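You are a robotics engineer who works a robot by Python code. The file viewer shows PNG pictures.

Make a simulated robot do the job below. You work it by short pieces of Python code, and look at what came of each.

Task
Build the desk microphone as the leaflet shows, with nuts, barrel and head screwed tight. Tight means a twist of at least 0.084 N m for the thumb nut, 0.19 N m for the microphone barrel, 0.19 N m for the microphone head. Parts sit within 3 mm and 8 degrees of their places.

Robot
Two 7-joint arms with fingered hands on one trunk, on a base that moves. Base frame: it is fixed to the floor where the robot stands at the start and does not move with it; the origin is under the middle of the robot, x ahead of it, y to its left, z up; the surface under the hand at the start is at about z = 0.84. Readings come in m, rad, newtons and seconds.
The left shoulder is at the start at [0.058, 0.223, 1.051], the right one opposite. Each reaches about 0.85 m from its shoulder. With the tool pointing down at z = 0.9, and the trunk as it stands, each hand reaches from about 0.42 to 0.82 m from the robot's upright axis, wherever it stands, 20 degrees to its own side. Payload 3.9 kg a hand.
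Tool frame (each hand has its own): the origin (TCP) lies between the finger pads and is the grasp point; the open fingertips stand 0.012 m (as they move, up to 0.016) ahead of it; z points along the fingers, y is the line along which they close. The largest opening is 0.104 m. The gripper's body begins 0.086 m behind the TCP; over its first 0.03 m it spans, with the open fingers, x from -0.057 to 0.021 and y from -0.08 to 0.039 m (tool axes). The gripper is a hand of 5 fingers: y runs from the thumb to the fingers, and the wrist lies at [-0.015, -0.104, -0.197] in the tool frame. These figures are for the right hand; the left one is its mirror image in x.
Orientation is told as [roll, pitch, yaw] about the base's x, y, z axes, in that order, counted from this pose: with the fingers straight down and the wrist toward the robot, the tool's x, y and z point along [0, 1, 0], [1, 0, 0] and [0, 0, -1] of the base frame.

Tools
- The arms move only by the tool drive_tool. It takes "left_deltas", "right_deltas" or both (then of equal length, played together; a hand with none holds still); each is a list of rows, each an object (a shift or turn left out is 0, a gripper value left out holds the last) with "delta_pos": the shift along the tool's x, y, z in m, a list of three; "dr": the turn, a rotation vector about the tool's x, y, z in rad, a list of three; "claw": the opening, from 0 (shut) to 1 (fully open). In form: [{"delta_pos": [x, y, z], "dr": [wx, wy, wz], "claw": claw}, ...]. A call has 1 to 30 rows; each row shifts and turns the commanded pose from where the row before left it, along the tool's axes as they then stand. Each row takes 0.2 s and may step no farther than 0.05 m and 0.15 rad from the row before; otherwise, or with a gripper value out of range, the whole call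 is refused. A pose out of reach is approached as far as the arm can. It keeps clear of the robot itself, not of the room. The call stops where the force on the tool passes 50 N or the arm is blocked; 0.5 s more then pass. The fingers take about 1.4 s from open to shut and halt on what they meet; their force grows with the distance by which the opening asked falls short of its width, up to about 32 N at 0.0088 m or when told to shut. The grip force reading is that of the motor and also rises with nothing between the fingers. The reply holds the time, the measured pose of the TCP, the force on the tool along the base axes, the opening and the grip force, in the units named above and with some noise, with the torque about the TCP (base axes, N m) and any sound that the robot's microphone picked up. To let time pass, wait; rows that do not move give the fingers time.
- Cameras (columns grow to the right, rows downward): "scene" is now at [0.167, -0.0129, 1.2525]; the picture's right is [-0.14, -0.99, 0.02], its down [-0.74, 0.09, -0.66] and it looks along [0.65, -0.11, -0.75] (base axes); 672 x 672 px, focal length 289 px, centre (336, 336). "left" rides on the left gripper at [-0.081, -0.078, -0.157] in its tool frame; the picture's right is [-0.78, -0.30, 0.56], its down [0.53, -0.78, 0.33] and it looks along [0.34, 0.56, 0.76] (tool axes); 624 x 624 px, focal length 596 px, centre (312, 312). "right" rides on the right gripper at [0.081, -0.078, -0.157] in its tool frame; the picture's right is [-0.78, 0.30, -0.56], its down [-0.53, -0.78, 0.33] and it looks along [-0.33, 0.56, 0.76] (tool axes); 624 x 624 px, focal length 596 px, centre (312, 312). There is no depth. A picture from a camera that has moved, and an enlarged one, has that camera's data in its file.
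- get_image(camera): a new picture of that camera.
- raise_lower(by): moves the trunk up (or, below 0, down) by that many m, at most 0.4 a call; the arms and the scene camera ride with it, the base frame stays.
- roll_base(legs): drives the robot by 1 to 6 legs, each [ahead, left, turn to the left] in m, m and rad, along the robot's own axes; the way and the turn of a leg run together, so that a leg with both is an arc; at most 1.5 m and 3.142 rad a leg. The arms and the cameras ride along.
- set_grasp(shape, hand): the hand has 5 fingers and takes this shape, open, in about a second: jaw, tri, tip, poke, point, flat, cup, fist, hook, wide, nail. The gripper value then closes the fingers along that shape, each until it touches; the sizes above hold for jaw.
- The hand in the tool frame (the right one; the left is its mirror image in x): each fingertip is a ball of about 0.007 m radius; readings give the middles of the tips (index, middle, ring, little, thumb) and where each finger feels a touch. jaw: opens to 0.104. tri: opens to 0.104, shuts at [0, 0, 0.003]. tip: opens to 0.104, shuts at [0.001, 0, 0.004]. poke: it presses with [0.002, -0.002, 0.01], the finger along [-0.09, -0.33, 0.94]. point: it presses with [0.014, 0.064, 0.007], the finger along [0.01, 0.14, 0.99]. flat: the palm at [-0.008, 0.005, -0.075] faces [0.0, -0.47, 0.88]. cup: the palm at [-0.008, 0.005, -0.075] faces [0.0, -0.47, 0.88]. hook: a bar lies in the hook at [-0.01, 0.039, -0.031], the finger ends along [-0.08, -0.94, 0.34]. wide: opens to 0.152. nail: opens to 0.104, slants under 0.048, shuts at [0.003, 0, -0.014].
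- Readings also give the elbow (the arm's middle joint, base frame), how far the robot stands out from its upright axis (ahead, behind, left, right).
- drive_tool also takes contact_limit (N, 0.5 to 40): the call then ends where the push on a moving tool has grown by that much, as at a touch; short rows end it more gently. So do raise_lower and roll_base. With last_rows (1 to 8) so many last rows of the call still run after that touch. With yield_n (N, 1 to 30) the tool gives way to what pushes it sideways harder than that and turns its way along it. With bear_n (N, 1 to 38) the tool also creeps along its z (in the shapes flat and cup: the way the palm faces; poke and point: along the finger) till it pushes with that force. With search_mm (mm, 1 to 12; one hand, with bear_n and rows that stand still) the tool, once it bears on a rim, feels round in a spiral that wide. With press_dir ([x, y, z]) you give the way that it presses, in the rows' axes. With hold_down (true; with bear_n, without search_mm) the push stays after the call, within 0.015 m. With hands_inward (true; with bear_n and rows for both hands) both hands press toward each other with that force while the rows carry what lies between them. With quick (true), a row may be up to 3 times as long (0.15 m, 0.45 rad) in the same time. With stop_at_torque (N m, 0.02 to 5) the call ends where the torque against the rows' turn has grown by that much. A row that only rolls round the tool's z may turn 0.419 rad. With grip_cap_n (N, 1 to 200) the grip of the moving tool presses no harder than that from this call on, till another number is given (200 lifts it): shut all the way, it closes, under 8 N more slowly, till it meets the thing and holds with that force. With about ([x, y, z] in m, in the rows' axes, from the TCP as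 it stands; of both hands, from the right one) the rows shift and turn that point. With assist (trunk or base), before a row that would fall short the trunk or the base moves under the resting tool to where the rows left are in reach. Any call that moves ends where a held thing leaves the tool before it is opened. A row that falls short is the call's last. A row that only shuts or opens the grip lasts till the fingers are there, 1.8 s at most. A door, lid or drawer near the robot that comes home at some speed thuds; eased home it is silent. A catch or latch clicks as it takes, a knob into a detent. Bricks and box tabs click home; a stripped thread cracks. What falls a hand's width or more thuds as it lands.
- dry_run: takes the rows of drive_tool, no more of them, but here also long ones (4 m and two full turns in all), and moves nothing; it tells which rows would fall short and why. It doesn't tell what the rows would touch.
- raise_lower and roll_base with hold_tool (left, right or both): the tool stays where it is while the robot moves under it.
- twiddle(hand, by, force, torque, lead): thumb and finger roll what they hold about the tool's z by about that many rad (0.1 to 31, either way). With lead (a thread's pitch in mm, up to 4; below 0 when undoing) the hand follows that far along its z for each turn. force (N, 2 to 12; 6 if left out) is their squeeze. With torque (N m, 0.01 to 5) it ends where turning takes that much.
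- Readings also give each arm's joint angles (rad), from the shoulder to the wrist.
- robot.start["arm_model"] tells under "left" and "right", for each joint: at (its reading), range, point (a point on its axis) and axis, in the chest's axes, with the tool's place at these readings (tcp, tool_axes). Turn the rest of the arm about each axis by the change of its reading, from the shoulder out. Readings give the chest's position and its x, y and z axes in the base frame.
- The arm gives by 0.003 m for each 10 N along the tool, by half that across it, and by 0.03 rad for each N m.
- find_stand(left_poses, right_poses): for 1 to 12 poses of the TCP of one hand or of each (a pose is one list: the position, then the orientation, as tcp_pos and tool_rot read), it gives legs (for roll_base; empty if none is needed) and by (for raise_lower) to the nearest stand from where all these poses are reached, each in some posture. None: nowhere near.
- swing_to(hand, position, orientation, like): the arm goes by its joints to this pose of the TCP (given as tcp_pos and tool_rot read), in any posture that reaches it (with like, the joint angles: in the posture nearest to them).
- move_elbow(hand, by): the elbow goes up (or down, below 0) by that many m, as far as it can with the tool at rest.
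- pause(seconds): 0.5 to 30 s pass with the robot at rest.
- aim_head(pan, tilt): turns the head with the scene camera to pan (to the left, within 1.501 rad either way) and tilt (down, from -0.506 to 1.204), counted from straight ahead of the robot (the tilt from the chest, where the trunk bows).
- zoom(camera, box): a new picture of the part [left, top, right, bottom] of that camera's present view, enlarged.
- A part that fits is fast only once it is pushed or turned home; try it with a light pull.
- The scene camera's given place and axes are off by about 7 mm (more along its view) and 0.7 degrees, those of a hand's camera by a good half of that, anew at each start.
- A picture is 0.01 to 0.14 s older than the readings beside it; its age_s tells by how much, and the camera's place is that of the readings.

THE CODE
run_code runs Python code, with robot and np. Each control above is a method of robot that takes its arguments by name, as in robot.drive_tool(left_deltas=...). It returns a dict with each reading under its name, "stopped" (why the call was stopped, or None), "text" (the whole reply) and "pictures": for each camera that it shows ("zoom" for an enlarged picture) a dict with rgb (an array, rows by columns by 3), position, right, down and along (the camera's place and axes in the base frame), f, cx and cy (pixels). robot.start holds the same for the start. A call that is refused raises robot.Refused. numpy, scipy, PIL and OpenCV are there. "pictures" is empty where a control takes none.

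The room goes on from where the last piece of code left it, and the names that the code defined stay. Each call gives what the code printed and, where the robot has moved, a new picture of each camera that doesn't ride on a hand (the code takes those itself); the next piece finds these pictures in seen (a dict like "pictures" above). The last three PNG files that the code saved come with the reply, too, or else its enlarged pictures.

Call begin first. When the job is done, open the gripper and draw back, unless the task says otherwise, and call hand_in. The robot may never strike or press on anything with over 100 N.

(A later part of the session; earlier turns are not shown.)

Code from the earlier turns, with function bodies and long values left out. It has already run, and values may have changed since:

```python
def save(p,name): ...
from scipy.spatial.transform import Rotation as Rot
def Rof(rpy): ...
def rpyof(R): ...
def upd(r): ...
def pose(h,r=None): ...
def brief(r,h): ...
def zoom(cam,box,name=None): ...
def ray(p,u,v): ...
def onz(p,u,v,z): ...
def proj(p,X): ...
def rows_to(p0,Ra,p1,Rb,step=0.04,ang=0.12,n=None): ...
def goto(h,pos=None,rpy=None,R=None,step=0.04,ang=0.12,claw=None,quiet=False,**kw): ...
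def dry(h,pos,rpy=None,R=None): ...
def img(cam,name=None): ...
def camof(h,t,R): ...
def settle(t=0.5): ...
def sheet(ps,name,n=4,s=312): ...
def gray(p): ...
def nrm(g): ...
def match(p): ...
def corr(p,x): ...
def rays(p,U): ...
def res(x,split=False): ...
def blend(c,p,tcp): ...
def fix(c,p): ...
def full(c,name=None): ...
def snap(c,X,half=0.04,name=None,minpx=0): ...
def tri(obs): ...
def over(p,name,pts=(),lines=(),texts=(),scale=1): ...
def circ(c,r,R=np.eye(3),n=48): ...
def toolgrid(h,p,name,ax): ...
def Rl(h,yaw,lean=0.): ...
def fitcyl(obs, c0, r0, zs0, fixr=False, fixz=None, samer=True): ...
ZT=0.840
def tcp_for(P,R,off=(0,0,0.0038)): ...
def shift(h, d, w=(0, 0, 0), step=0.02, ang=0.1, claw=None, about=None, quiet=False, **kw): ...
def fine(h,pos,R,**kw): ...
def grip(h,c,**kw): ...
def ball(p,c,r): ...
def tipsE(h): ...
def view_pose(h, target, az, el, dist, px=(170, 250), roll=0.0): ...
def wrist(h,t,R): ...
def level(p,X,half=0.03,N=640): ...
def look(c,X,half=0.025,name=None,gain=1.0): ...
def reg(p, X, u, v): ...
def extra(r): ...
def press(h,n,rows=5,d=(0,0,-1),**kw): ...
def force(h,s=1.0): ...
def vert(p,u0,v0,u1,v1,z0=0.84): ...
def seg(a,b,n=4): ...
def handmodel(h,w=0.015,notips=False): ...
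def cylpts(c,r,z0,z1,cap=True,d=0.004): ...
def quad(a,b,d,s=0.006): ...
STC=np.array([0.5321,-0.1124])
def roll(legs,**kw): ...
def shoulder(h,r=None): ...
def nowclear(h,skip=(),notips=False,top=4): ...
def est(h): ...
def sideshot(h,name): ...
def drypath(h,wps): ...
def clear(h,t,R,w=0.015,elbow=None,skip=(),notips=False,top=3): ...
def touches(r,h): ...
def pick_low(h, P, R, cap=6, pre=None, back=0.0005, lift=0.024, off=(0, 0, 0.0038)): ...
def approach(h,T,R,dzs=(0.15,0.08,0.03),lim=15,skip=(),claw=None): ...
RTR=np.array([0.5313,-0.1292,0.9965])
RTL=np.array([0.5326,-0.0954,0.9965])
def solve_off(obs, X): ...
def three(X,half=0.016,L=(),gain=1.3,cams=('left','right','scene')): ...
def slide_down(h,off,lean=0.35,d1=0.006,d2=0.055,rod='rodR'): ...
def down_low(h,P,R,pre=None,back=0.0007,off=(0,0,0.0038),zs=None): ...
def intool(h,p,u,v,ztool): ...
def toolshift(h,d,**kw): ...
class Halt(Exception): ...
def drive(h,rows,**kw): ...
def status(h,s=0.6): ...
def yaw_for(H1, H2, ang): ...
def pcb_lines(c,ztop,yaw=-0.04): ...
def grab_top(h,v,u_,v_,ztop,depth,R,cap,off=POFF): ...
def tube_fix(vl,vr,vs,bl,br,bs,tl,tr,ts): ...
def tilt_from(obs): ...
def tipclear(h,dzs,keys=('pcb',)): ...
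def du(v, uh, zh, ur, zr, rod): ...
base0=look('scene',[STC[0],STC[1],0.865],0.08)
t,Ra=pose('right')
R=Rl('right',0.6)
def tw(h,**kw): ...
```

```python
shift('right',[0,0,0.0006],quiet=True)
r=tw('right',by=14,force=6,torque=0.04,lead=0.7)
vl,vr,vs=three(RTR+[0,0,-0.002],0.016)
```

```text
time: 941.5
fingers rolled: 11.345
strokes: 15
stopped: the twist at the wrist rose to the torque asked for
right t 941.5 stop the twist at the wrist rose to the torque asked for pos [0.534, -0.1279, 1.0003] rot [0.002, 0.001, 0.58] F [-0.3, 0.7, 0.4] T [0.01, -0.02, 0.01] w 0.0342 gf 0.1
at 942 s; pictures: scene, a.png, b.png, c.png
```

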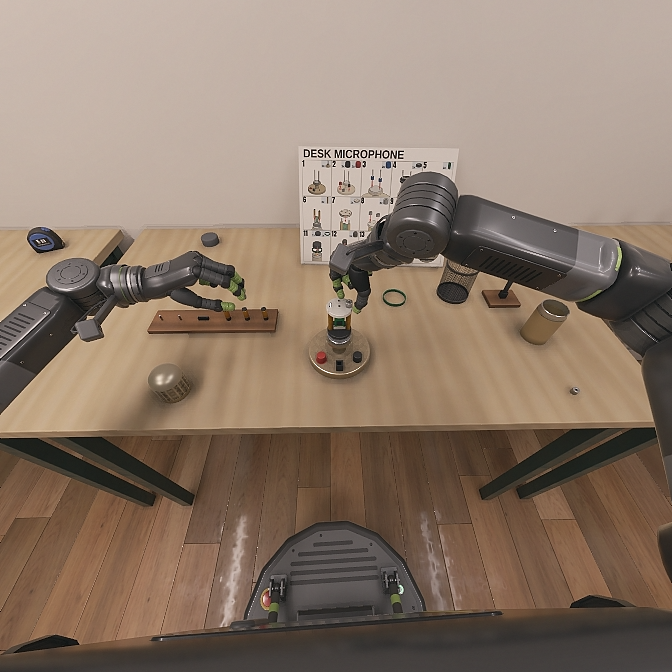

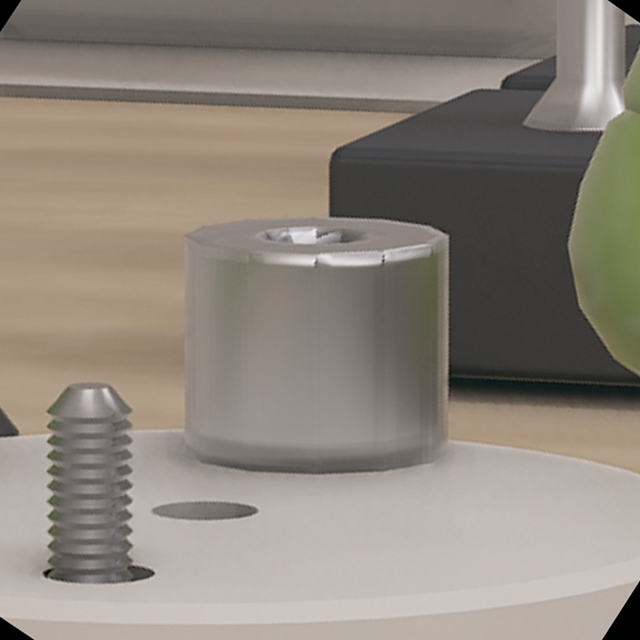

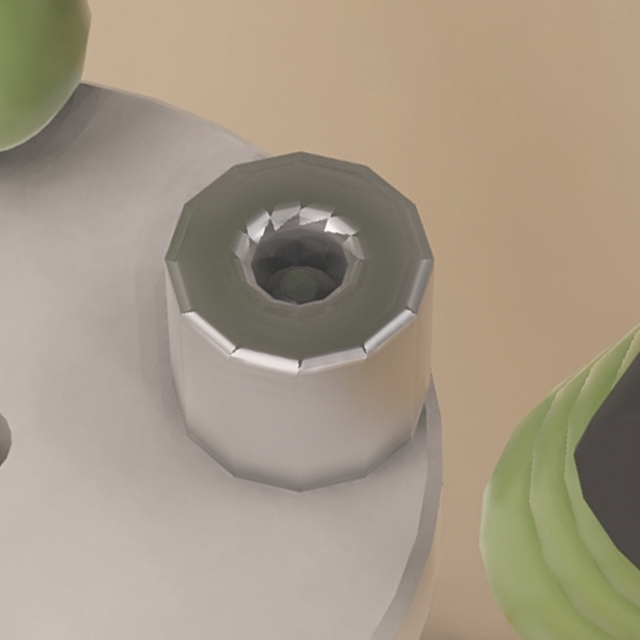

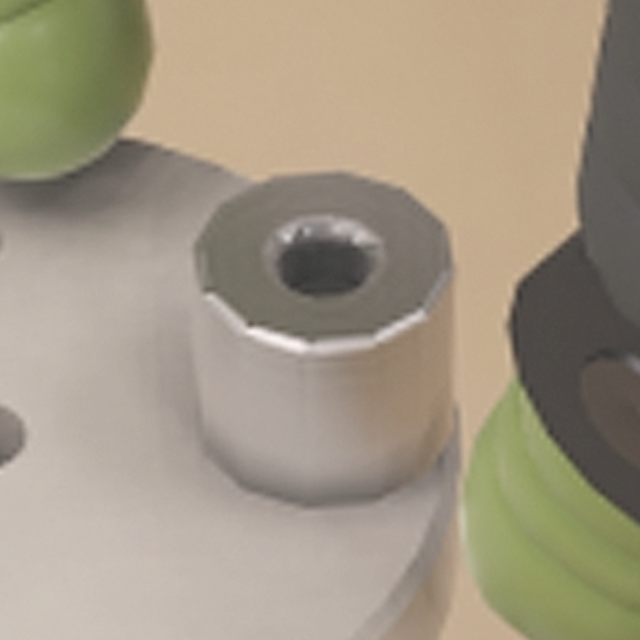

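```python
shift('right',[0,0,0.05],step=0.015,quiet=True)
base1=look('scene',[STC[0],STC[1],0.865],0.08)
save(base0,'a.png');save(base1,'b.png')
N2=np.array([0.41,-0.57,ZT+0.011])
for yw in [-0.6,-0.3,0,0.3]:
    R=Rl('right',yw);T=tcp_for(N2,R)
    print(yw,clear('right',T,R));drypath('right',[(T+[0.02,0.1,0.2],R),(T+[0,0,0.15],R),(T,R)])
```

```text
-0.6 [(84, 'barrel'), (210, 'popblock'), (230, 'pop')]
every row is in reach
-0.3 [(82, 'barrel'), (207, 'popblock'), (227, 'pop')]
every row is in reach
0 [(84, 'barrel'), (206, 'popblock'), (228, 'pop')]
every row is in reach
0.3 [(74, 'barrel'), (198, 'popblock'), (222, 'pop')]
every row is in reach
at 943 s; pictures: scene, a.png, b.png
```

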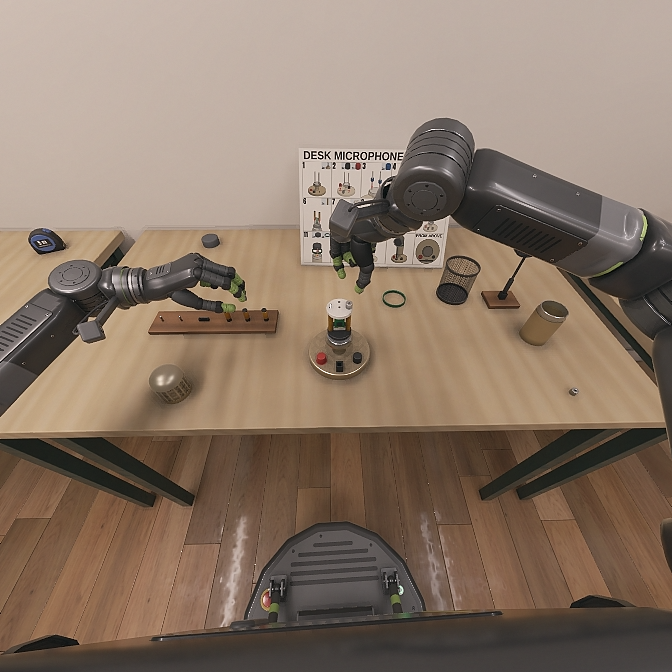

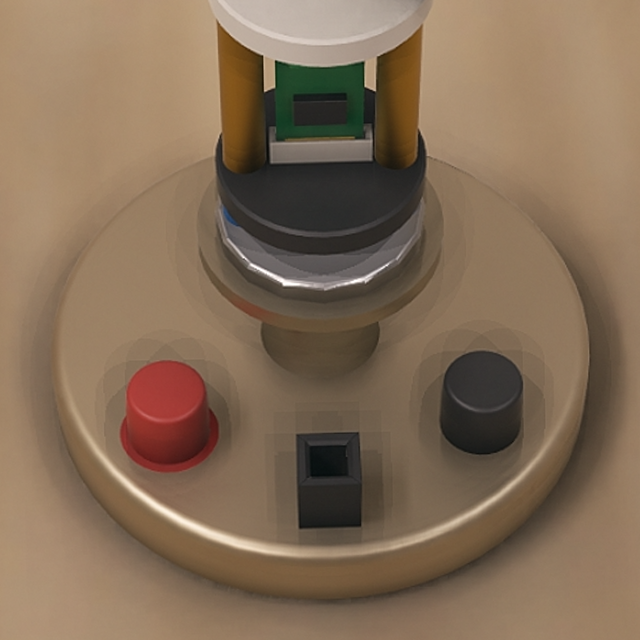

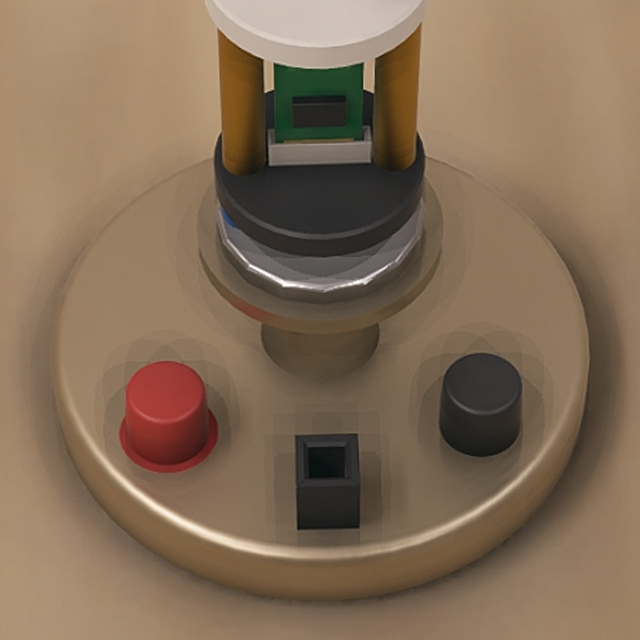

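```python
R=Rl('right',-0.1);T=tcp_for(N2,R)
shift('right',[0,-0.03,0.02],quiet=True,claw=0.22)
goto('right',T+[0.04,0.15,0.2],R=R,quiet=True);nowclear('right')
approach('right',T,R,dzs=(0.18,0.10,0.035))
settle()
v=look('right',N2,0.03,'a.png',gain=1.1)
vs=look('scene',N2,0.03,'b.png',gain=1.1)
```

```text
right clear [(184, 'barrel'), (203, 'pop'), (231, 'cup'), (272, 'popblock')] upper arm (392, 'barrel') elbow [ 0.1313 -0.6215  1.1625]
right clear [(138, 'barrel'), (228, 'pop'), (280, 'popblock')] upper arm (434, 'plate') elbow [ 0.0137 -0.6245  1.1646]
right clear [(94, 'barrel'), (226, 'pop'), (235, 'popblock')] upper arm (438, 'plate') elbow [ 0.0088 -0.624   1.174 ]
right clear [(82, 'barrel'), (212, 'popblock'), (227, 'pop')] upper arm (438, 'plate') elbow [ 0.0193 -0.6258  1.1748]
right t 950.9 stop None pos [0.4097, -0.5709, 0.8899] rot [-0.006, -0.006, -0.096] F [-0.2, -0.2, 1.2] T [0.0, 0.0, 0.01] w 0.0232 gf 0.0
at 951 s; pictures: scene, a.png, b.png
```

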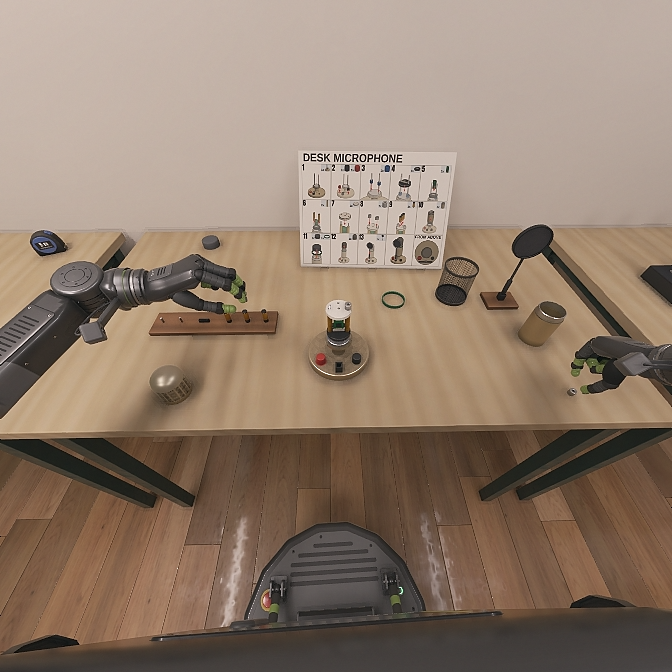

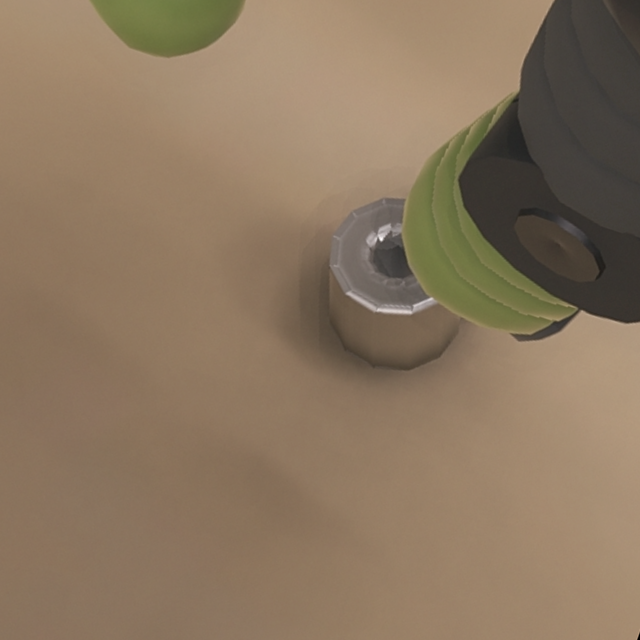

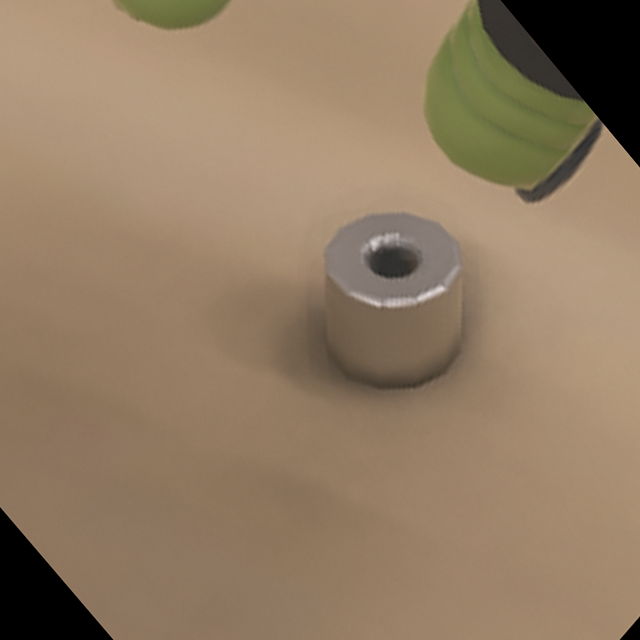

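```python
P=onz(v,396,256,ZT+0.011);print(P)
V_=[onz(v,*p,ZT+0.0107) for p in [(384,199),(354,212),(334,236),(332,266),(347,293),(377,311),(412,312)]]
angs=np.array([np.arctan2(*(q-P)[1::-1]) for q in V_])
fl=np.angle(np.exp(12j*(angs+np.pi/12)).mean())/12;print(angs,fl,abs(np.exp(12j*angs).mean()))
yw=fl+np.round((-0.1-fl)/(np.pi/6))*np.pi/6;print(yw)
R=Rl('right',yw);ROFF=(0.0011,-0.0003,0.0035)
down_low('right',P,R,pre=0.22,off=ROFF)
t,Ra=est('right');c=t+Ra@np.array(ROFF);c[2]=ZT+0.011
v=look('right',c,0.02,gain=1.1);over(v,'a.png',pts=[c])
```

```text
[ 0.4087 -0.58    0.851 ]
[-0.7524 -0.256   0.2698  0.8158  1.3624  1.9275  2.4651] 0.04708772490149729 0.9016129392588983
0.04708772490149729
right t 954.8 stop stopped in row 7 (right hand): the force on the tool changed by as much as was asked; the commanded pose now lies on the row's line, as far along as the tool got pos [0.4098, -0.581, 0.8523] rot [-0.002, -0.004, 0.045] F [0.1, 0.1, 0.2] T [0.0, 0.0, 0.02] w 0.0232 gf 0.1
['right_touch: [[0.0026, 0.0192, 0.0129], -, -, -, -]']
F [-0.01, -0.09, 0.72] pos [0.4098, -0.5812, 0.8523]
at 956 s; pictures: scene, a.png
```

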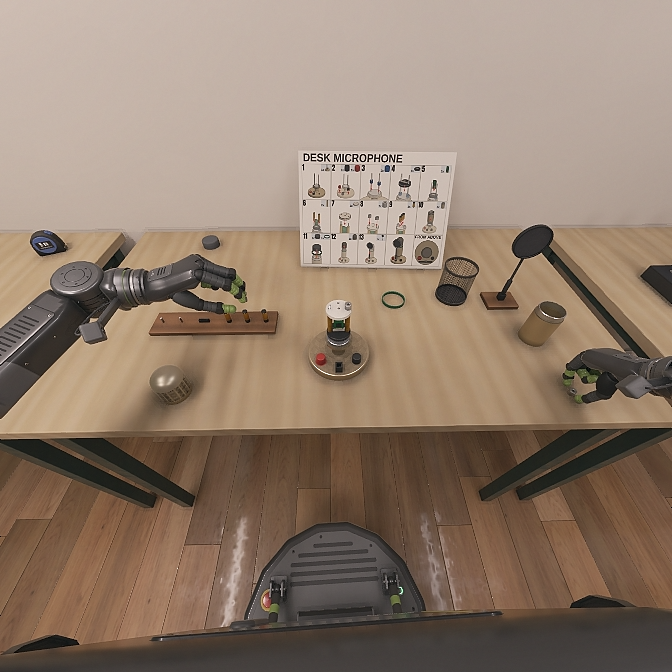

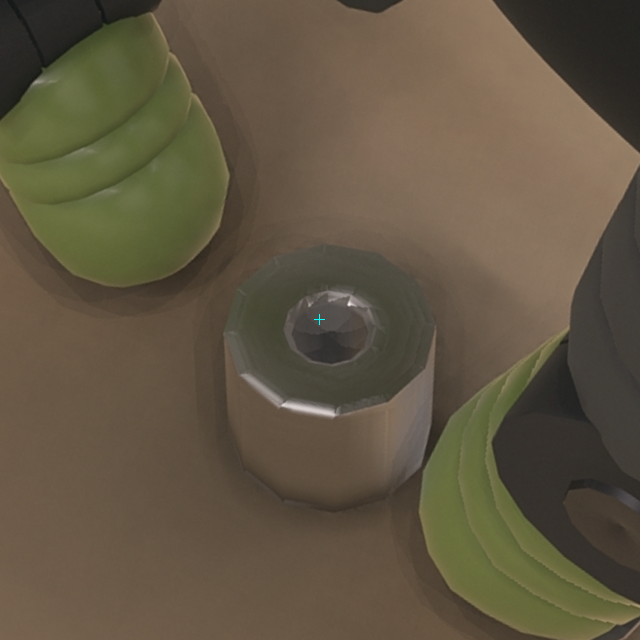

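```python
print(intool('right',v,330,327,0.0016))
grip('right',0.0,grip_cap_n=5)
status('right')
shift('right',[0,0,0.016],step=0.004,quiet=True);status('right',1.5)
t,Ra=est('right');c=t+Ra@np.array([0.0012,0,0.0016])
v=look('right',c,0.02,gain=1.1);over(v,'a.png',pts=[c])
```

```text
[ 0.0009 -0.0009  0.0016]
right t 956.5 stop None pos [0.4087, -0.5821, 0.8523] rot [-0.002, -0.002, 0.045] F [0.8, -0.1, 0.4] T [0.02, 0.01, 0.0] w 0.006 gf 4.7
['right_fingertips: [[0.0007, 0.01, 0.0046], [-0.0087, -0.0036, -0.0471], [-0.0254, -0.0067, -0.0565], [-0.0358, -0.008, -0.0624], [-0.0001, -0.0128, 0.0034]]', 'right_touch: [[0.0016, 0.005, 0.0037], -, -, -, [0.0009, -0.0071, 0.0033]]']
['right_touch: [[0.0008, 0.0065, 0.0054], -, -, -, [0.0006, -0.0058, 0.0044]]']
  tips [0.0002, 0.0117, 0.0049] [-0.0088, -0.0045, -0.0528] [0.0006, -0.0123, 0.0043] w 0.0034 gf 4.8 F [0.21, 0.05, 0.16] z 0.8523
['right_touch: [[-0.0001, 0.0049, 0.004], -, -, -, [0.0009, -0.0062, 0.0028]]']
  tips [0.0012, 0.0099, 0.0034] [-0.0091, -0.0024, -0.0569] [0.0003, -0.0132, 0.0028] w 0.0063 gf 5.2 F [0.0, 0.01, -0.04] z 0.8681
at 960 s; pictures: scene, a.png
```

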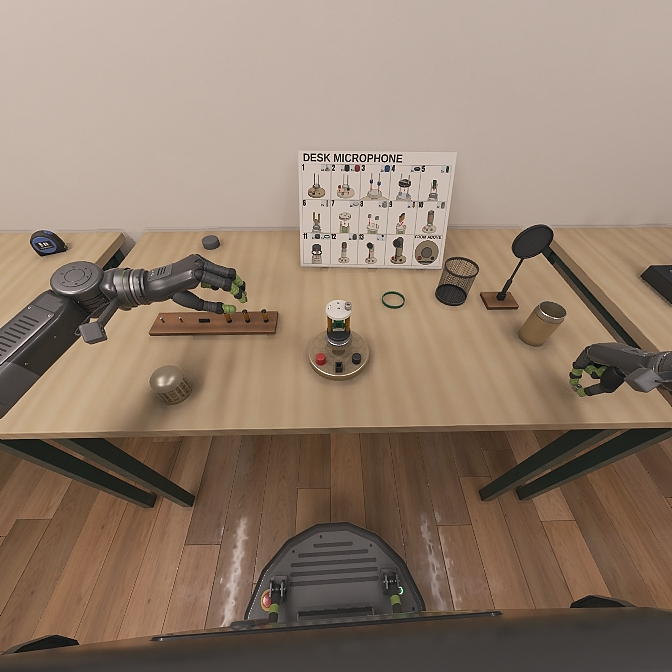

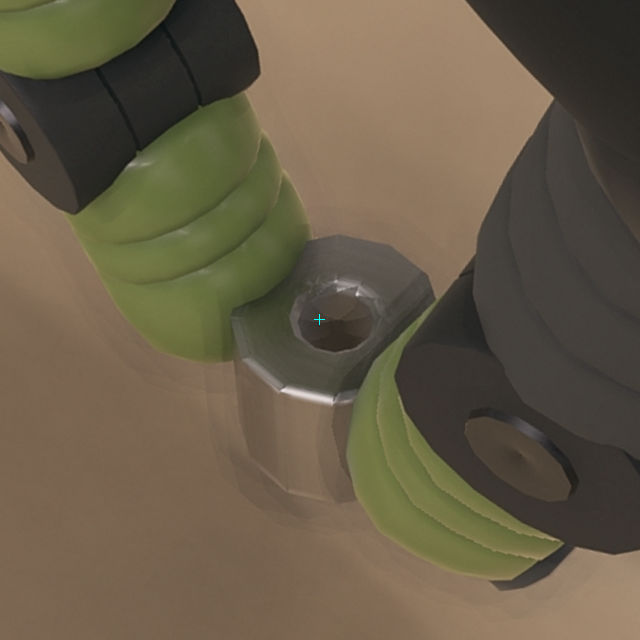

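```python
NT=intool('right',v,334,317,0.0016);print(NT)
shift('right',[0,0,0.17],step=0.025,quiet=True);status('right')
R=Rof([0,-0.04,0.6])
Tt=tcp_for([RTL[0],RTL[1],RTL[2]+0.011+0.008],R,NT);print(Tt)
goto('right',[0.47,-0.33,1.05],R=Rl('right',0.3),step=0.03,quiet=True);nowclear('right')
goto('right',Tt+[0,0,0.025],R=R,step=0.025,quiet=True);nowclear('right')
goto('right',Tt,R=R,step=0.006);status('right')
vl,vr,vs=three(RTL+[0,0,0.006],0.022)
```

```text
[ 0.0004 -0.0005  0.0016]
['right_touch: [[-0.0007, 0.0049, 0.0036], -, -, -, [0.0007, -0.0066, 0.0036]]']
  tips [0.0012, 0.0099, 0.0034] [-0.0091, -0.0024, -0.0569] [0.0003, -0.0132, 0.0028] w 0.0063 gf 4.6 F [-0.49, 0.3, -0.03] z 1.0393
[ 0.5332 -0.0955  1.0171]
right clear [(195, 'plate'), (198, 'rodR'), (200, 'tubeR'), (213, 'pcb')] upper arm (332, 'barrel') elbow [ 0.1933 -0.6019  1.1524]
right clear [(35, 'rodL'), (40, 'rodR'), (42, 'plate'), (50, 'tubeL')] upper arm (227, 'barrel') elbow [ 0.3589 -0.4479  1.1441]
right t 969.6 stop None pos [0.5335, -0.0923, 1.0181] rot [0.001, -0.04, 0.598] F [-0.2, 1.0, -0.2] T [-0.02, -0.01, 0.02] w 0.0064 gf 4.9
['right_touch: [[0.0013, 0.0049, 0.0036], -, -, -, [0.0019, -0.0069, 0.0028]]']
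  tips [0.0017, 0.0104, 0.0036] [-0.0091, -0.0024, -0.0569] [0.0003, -0.0133, 0.0025] w 0.0064 gf 4.9 F [-0.19, 0.19, 0.04] z 1.018
at 971 s; pictures: scene, a.png, b.png, c.png
```

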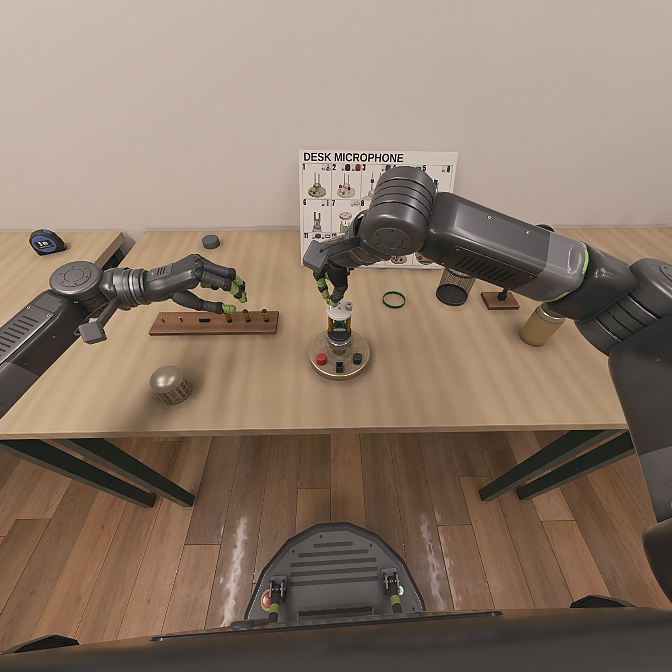

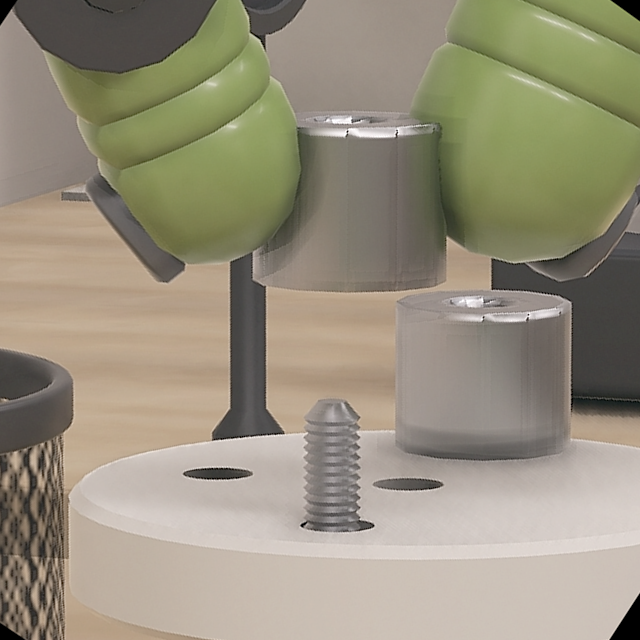

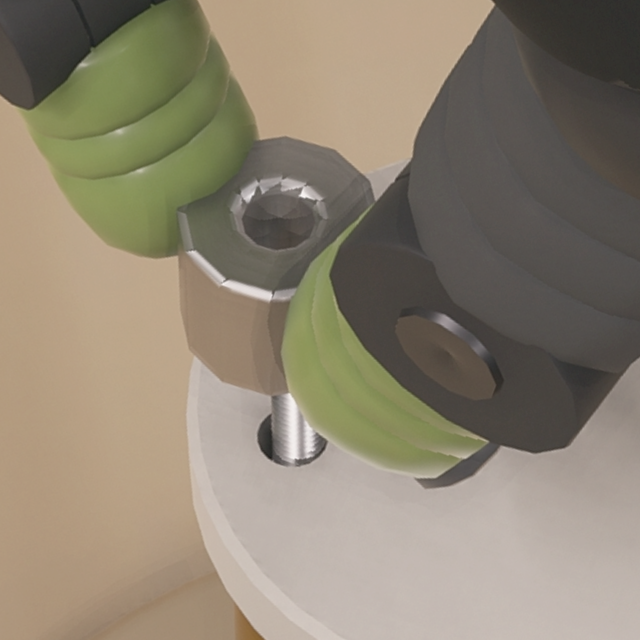

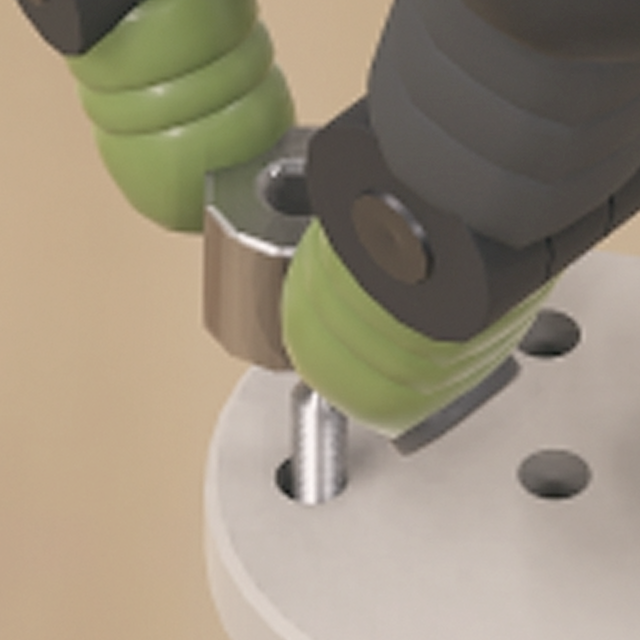

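```python
off=solve_off([(vl,349.5-332),(vs,298-320),(vr,278-293.6)],RTL)
shift('right',[-off[0],-off[1],-0.006],step=0.003)
vl,vr,vs=three(RTL+[0,0,0.003],0.016)
```

```text
offset mm [-1.75  1.53] resid [ 0.01  0.05 -0.06]
right t 971.5 stop None pos [0.5352, -0.0963, 1.0104] rot [0.001, -0.038, 0.598] F [0.0, 0.3, 0.3] T [-0.02, -0.05, -0.02] w 0.0064 gf 5.1
at 972 s; pictures: scene, a.png, b.png, c.png
```

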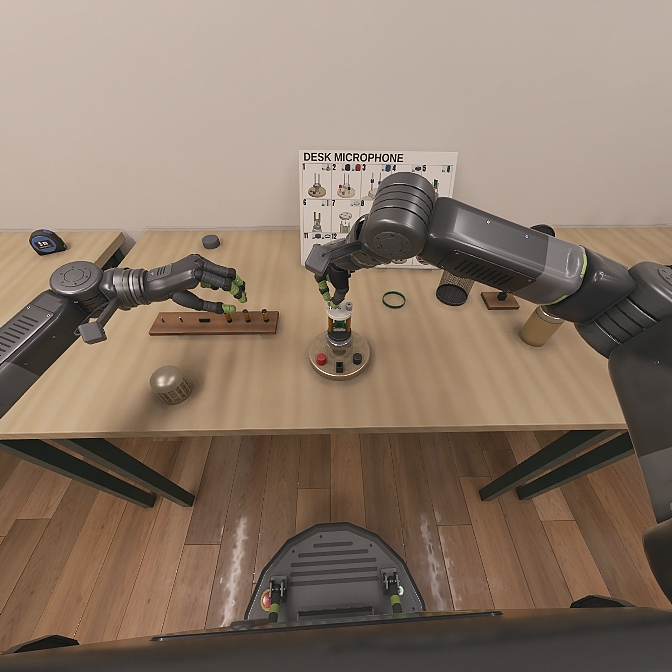

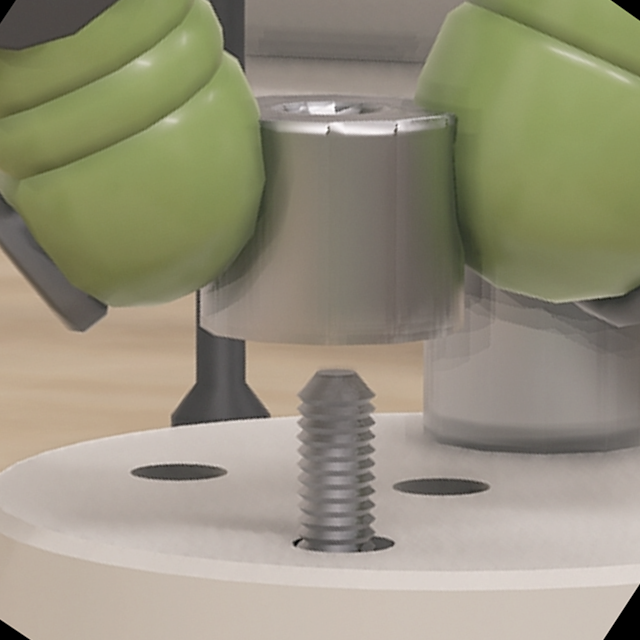

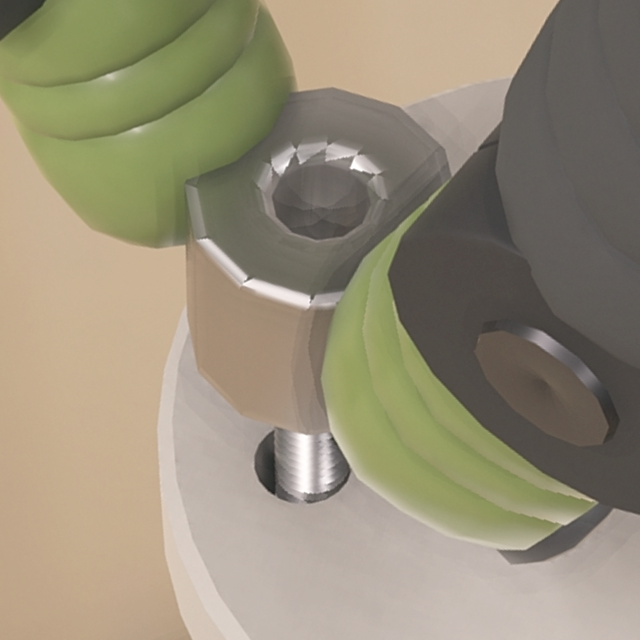

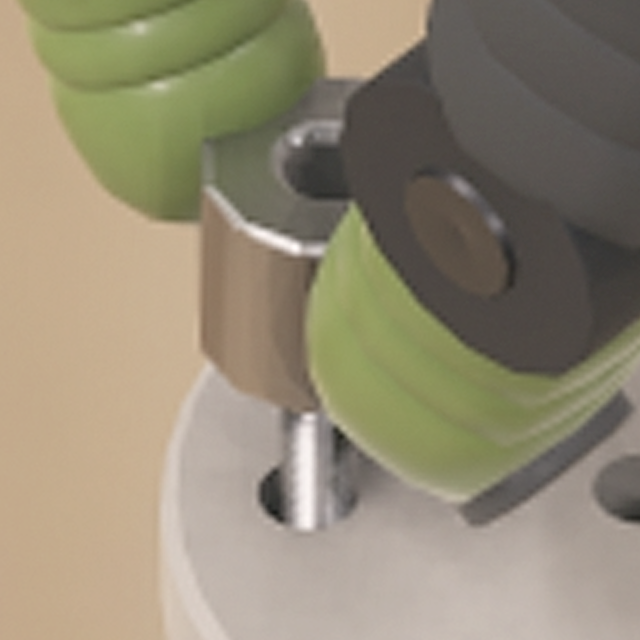

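```python
off=solve_off([(vl,332-336),(vs,329-319),(vr,320-311)],RTL)
shift('right',[-off[0]*0.8,-off[1]*0.8,-0.001],step=0.003,quiet=True)
r=shift('right',[0,0,-0.0092],step=0.0006,contact_limit=2.5);force('right');status('right')
vl,vr,vs=three(RTL+[0,0,-0.002],0.016)
```

```text
offset mm [ 0.37 -0.52] resid [ 0.    0.01 -0.01]
right t 975.9 stop None pos [0.5349, -0.0959, 1.0026] rot [0.001, -0.04, 0.598] F [-0.1, -1.0, 1.4] T [-0.04, 0.0, 0.02] w 0.0062 gf 4.7
F [-0.01, -0.17, 2.54] pos [0.5349, -0.0959, 1.0023]
['right_touch: [[0.0015, 0.0051, 0.0036], -, -, -, [0.0008, -0.0069, 0.0038]]']
  tips [0.0017, 0.0104, 0.0036] [-0.0091, -0.0024, -0.0569] [0.0003, -0.0133, 0.0025] w 0.0062 gf 5.0 F [-0.04, -0.01, 2.91] z 1.0024
at 978 s; pictures: scene, a.png, b.png, c.png
```

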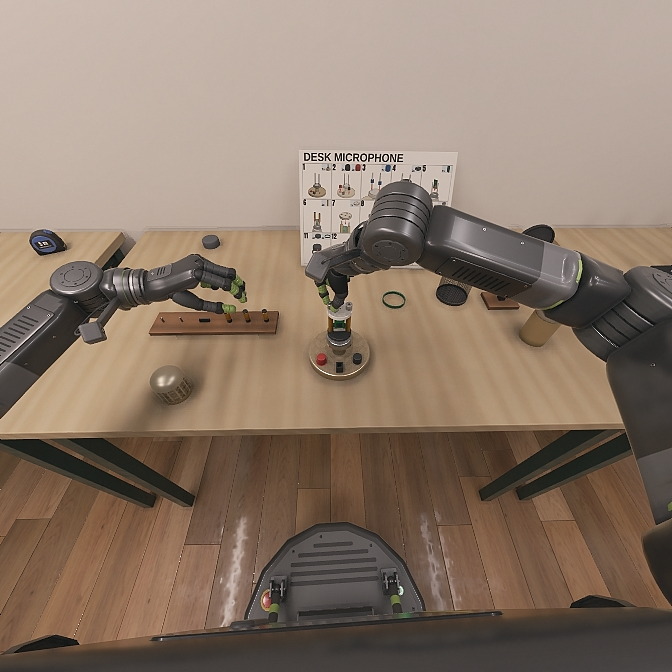

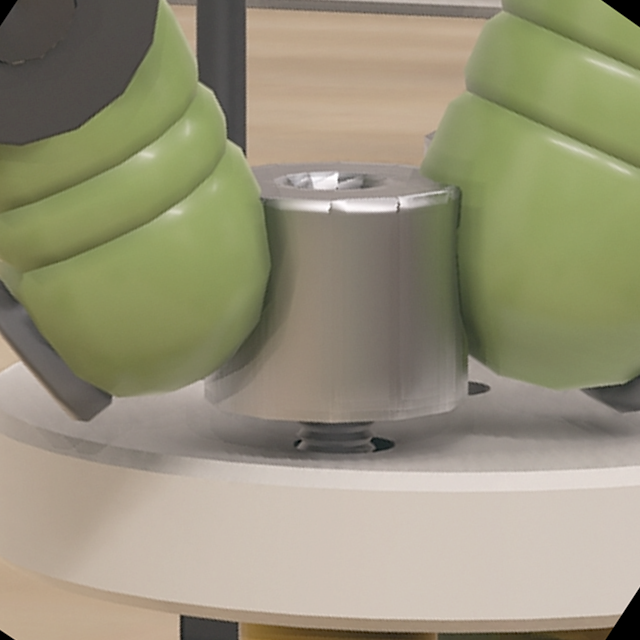

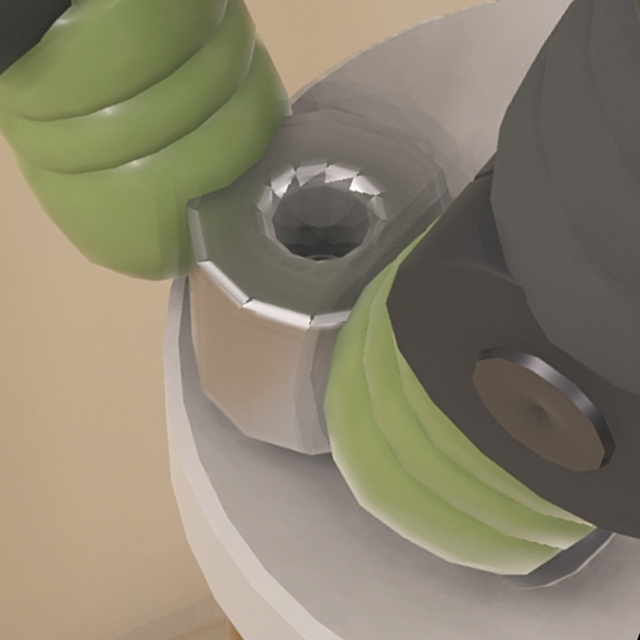

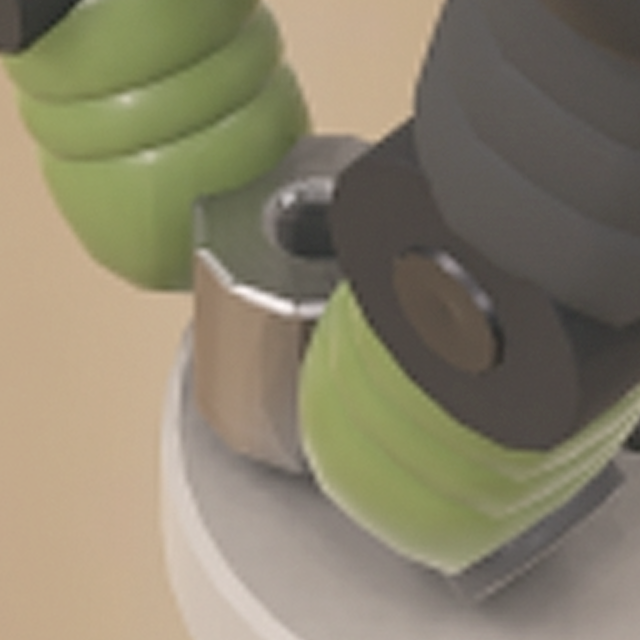

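```python
shift('right',[0,0,0.001],quiet=True)
t,Ra=pose('right');R=Rl('right',0.6)
shift('right',[0,0,0],w=Rot.from_matrix(R@Ra.T).as_rotvec(),about=t+Ra@np.array([0.001,-0.001,0.0035]),ang=0.02,quiet=True);force('right',0.5)
r=tw('right',by=6.3,force=5,torque=0.04,lead=0.7)
shift('right',[0,0,0.0006],quiet=True)
r=tw('right',by=5.5,force=5,torque=0.04,lead=0.7)
vl,vr,vs=three(RTL+[0,0,-0.002],0.016)
```

```text
F [1.46, 0.43, 2.3] pos [0.5347, -0.0958, 1.0024]
time: 998.5
fingers rolled: 6.423
strokes: 9
right t 998.5 stop None pos [0.5347, -0.0961, 1.0018] rot [-0.004, -0.002, 0.606] F [-1.0, 0.1, -1.3] T [0.0, 0.01, -0.01] w 0.0111 gf 0.0
time: 1017.9
fingers rolled: 5.585
strokes: 8
right t 1017.9 stop None pos [0.5356, -0.096, 1.001] rot [-0.004, -0.002, 0.606] F [-0.1, 0.3, -0.8] T [0.0, -0.02, -0.05] w 0.0129 gf 0.1
at 1018 s; pictures: scene, a.png, b.png, c.png
```

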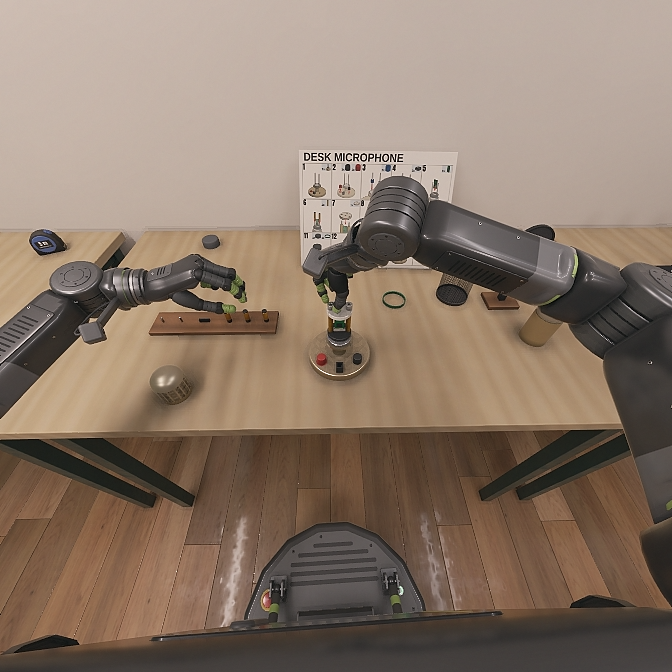

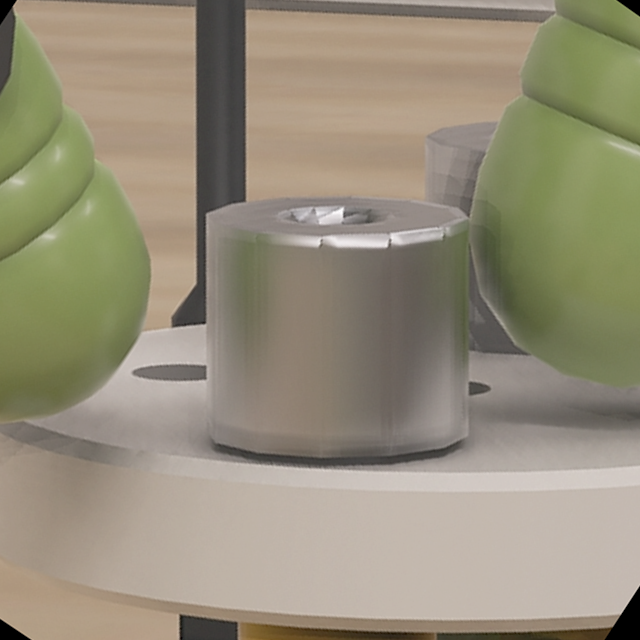

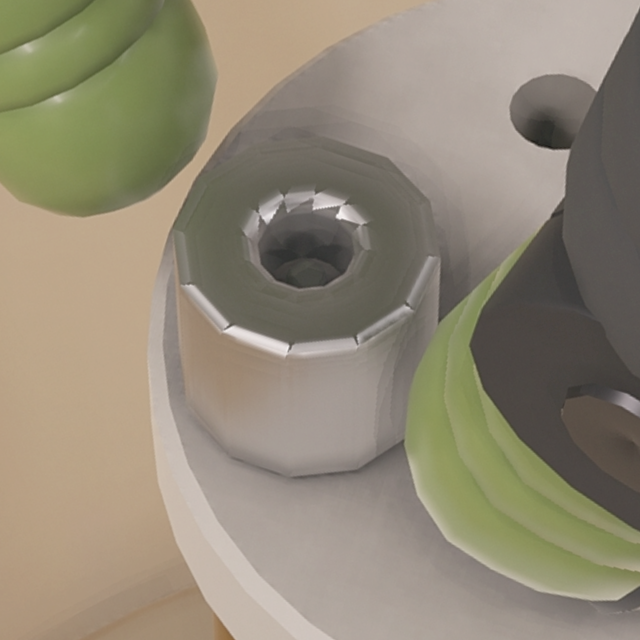

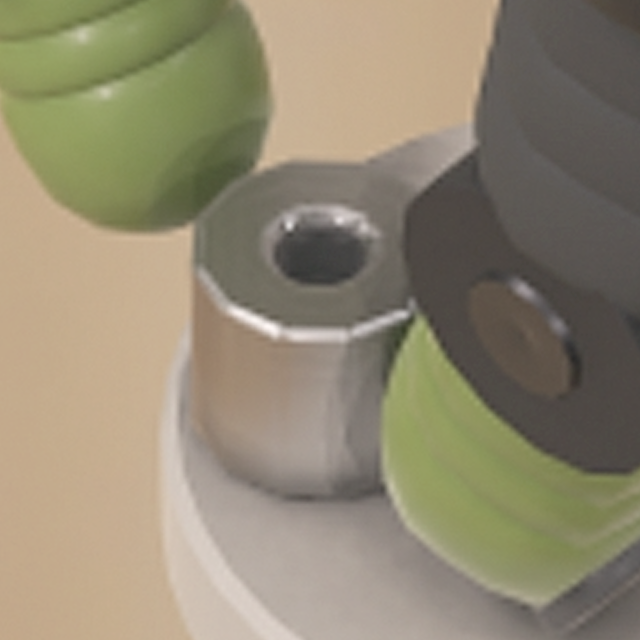

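```python
r=upd(robot.set_grasp(shape='point',hand='left'));print(r['left_fingertips'],r['left_shape'])
PT=np.array([-0.014,0.064,0.007])
RH=Rof([0,-0.28,-1.45]);HP=np.array([STC[0]+0.052*np.cos(1.4),STC[1]+0.052*np.sin(1.4),0.860])
TH=HP-RH@PT;print(HP,TH,wrist('left',TH,RH))
drypath('left',[(TH+[0,0.05,0.1],RH),(TH+[0,0,0.03],RH),(TH,RH)])
print(clear('left',TH,RH,notips=True,elbow=np.array([0.26,0.39,1.04]),top=5))
```

```text
[[-0.0138, 0.0642, -0.0011], [0.0102, -0.0069, -0.0555], [0.025, -0.0116, -0.0573], [0.035, -0.0114, -0.0615], [-0.0178, 0.0343, -0.0284]] point
[ 0.5409 -0.0612  0.86  ] [0.5472 0.0035 0.849 ] [0.5435 0.1586 1.0096]
every row is in reach
[(23, 'stand'), (44, 'rack'), (53, 'head'), (65, 'disc'), (70, 'rodL')]
at 1020 s; pictures: scene
```

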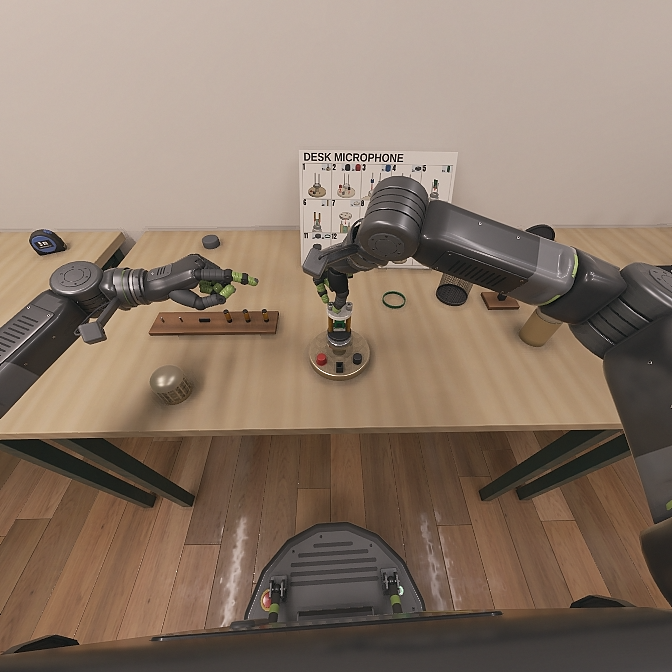

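```python
RH=Rof([0,-0.14,-1.45]);TH=HP-RH@PT;print(TH,wrist('left',TH,RH))
goto('left',TH+[0,0.05,0.14],R=RH,step=0.025,quiet=True);nowclear('left')
goto('left',TH+[0,0.02,0.06],R=RH,step=0.02,quiet=True);nowclear('left')
goto('left',TH+[0,0.0,0.02],R=RH,step=0.01,contact_limit=4);nowclear('left')
settle()
v=look('scene',HP+[0,0,0.05],0.12);over(v,'a.png',pts=[HP])
v=look('left',HP,0.05);over(v,'b.png',pts=[HP])
```

```text
[0.5471 0.0044 0.858 ] [0.5463 0.1357 1.0386]
left clear [(118, 'plate'), (122, 'rodL'), (124, 'tubeL'), (130, 'rack')] upper arm (186, 'head') elbow [0.3067 0.3596 1.1152]
left clear [(74, 'stand'), (79, 'plate'), (82, 'tubeL'), (83, 'disc')] upper arm (150, 'head') elbow [0.311  0.3495 1.0758]
left t 1025.8 stop None pos [0.5457, 0.0052, 0.8766] rot [0.002, -0.137, -1.452] F [0.4, -0.4, -1.0] T [0.0, -0.01, 0.0] w 0.0001 gf 0.1
left clear [(37, 'stand'), (63, 'disc'), (65, 'plate'), (65, 'tubeL')] upper arm (130, 'head') elbow [0.3141 0.3336 1.0594]
at 1026 s; pictures: scene, a.png, b.png
```

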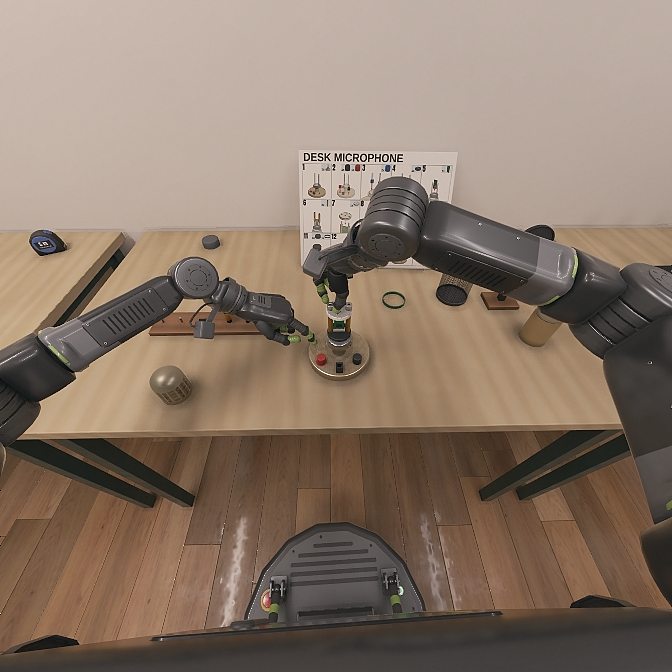

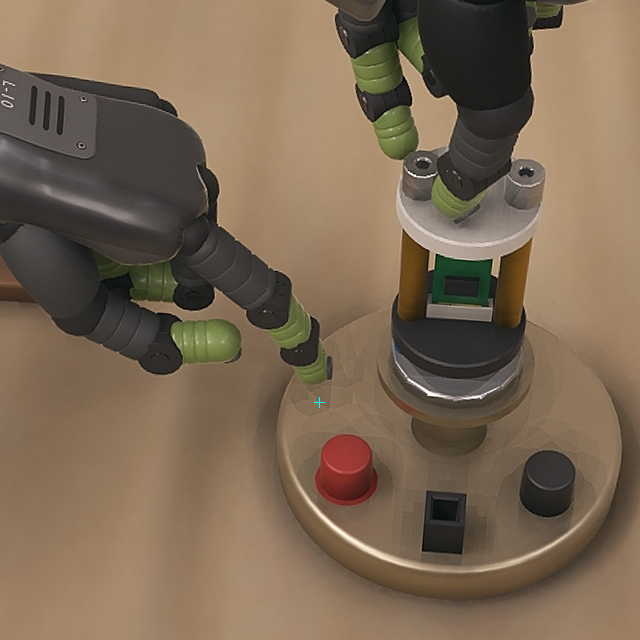

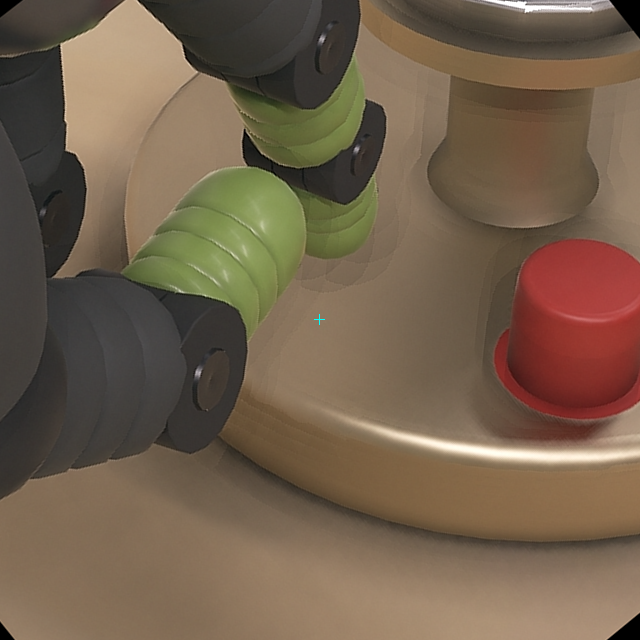

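```python
shift('left',[0,-0.005,-0.012],step=0.004,contact_limit=3,quiet=True)
r=shift('left',[0,0,-0.012],step=0.0015,contact_limit=3)
r=press('left',15,rows=10,hold_down=True)
status('left')
base2=look('scene',[STC[0],STC[1],0.865],0.08,'a.png')
t,Ra=est('right');print(intool('right',look('right',RTL,0.016),305,243,0.0016))
```

```text
left t 1029.7 stop stopped in row 8 (left hand): the force on the tool changed by as much as was asked; the commanded pose now lies on the row's line, as far along as the tool got pos [0.545, 0.0006, 0.8571] rot [0.002, -0.146, -1.453] F [-1.1, -0.1, 1.3] T [-0.06, -0.03, 0.0] w 0.0962 gf 0.1
left t 1032.2 stop None pos [0.546, -0.0005, 0.8527] rot [0.0, -0.176, -1.445] F [-1.7, 2.6, 14.4] T [-1.0, 0.13, -0.12] w 0.0001 gf 0.1
  mean [-1.41, 3.29, 12.06]
['left_touch: [[-0.0137, 0.0625, 0.0048], -, -, -, -]']
  tips [-0.0135, 0.0629, 0.0001] [0.0102, -0.0079, -0.0574] [-0.0171, 0.0306, -0.0269] w 0.0001 gf 0.0 F [-1.5, 2.26, 15.12] z 0.853
[0.0007 0.0014 0.0016]
at 1033 s; pictures: scene, a.png
```

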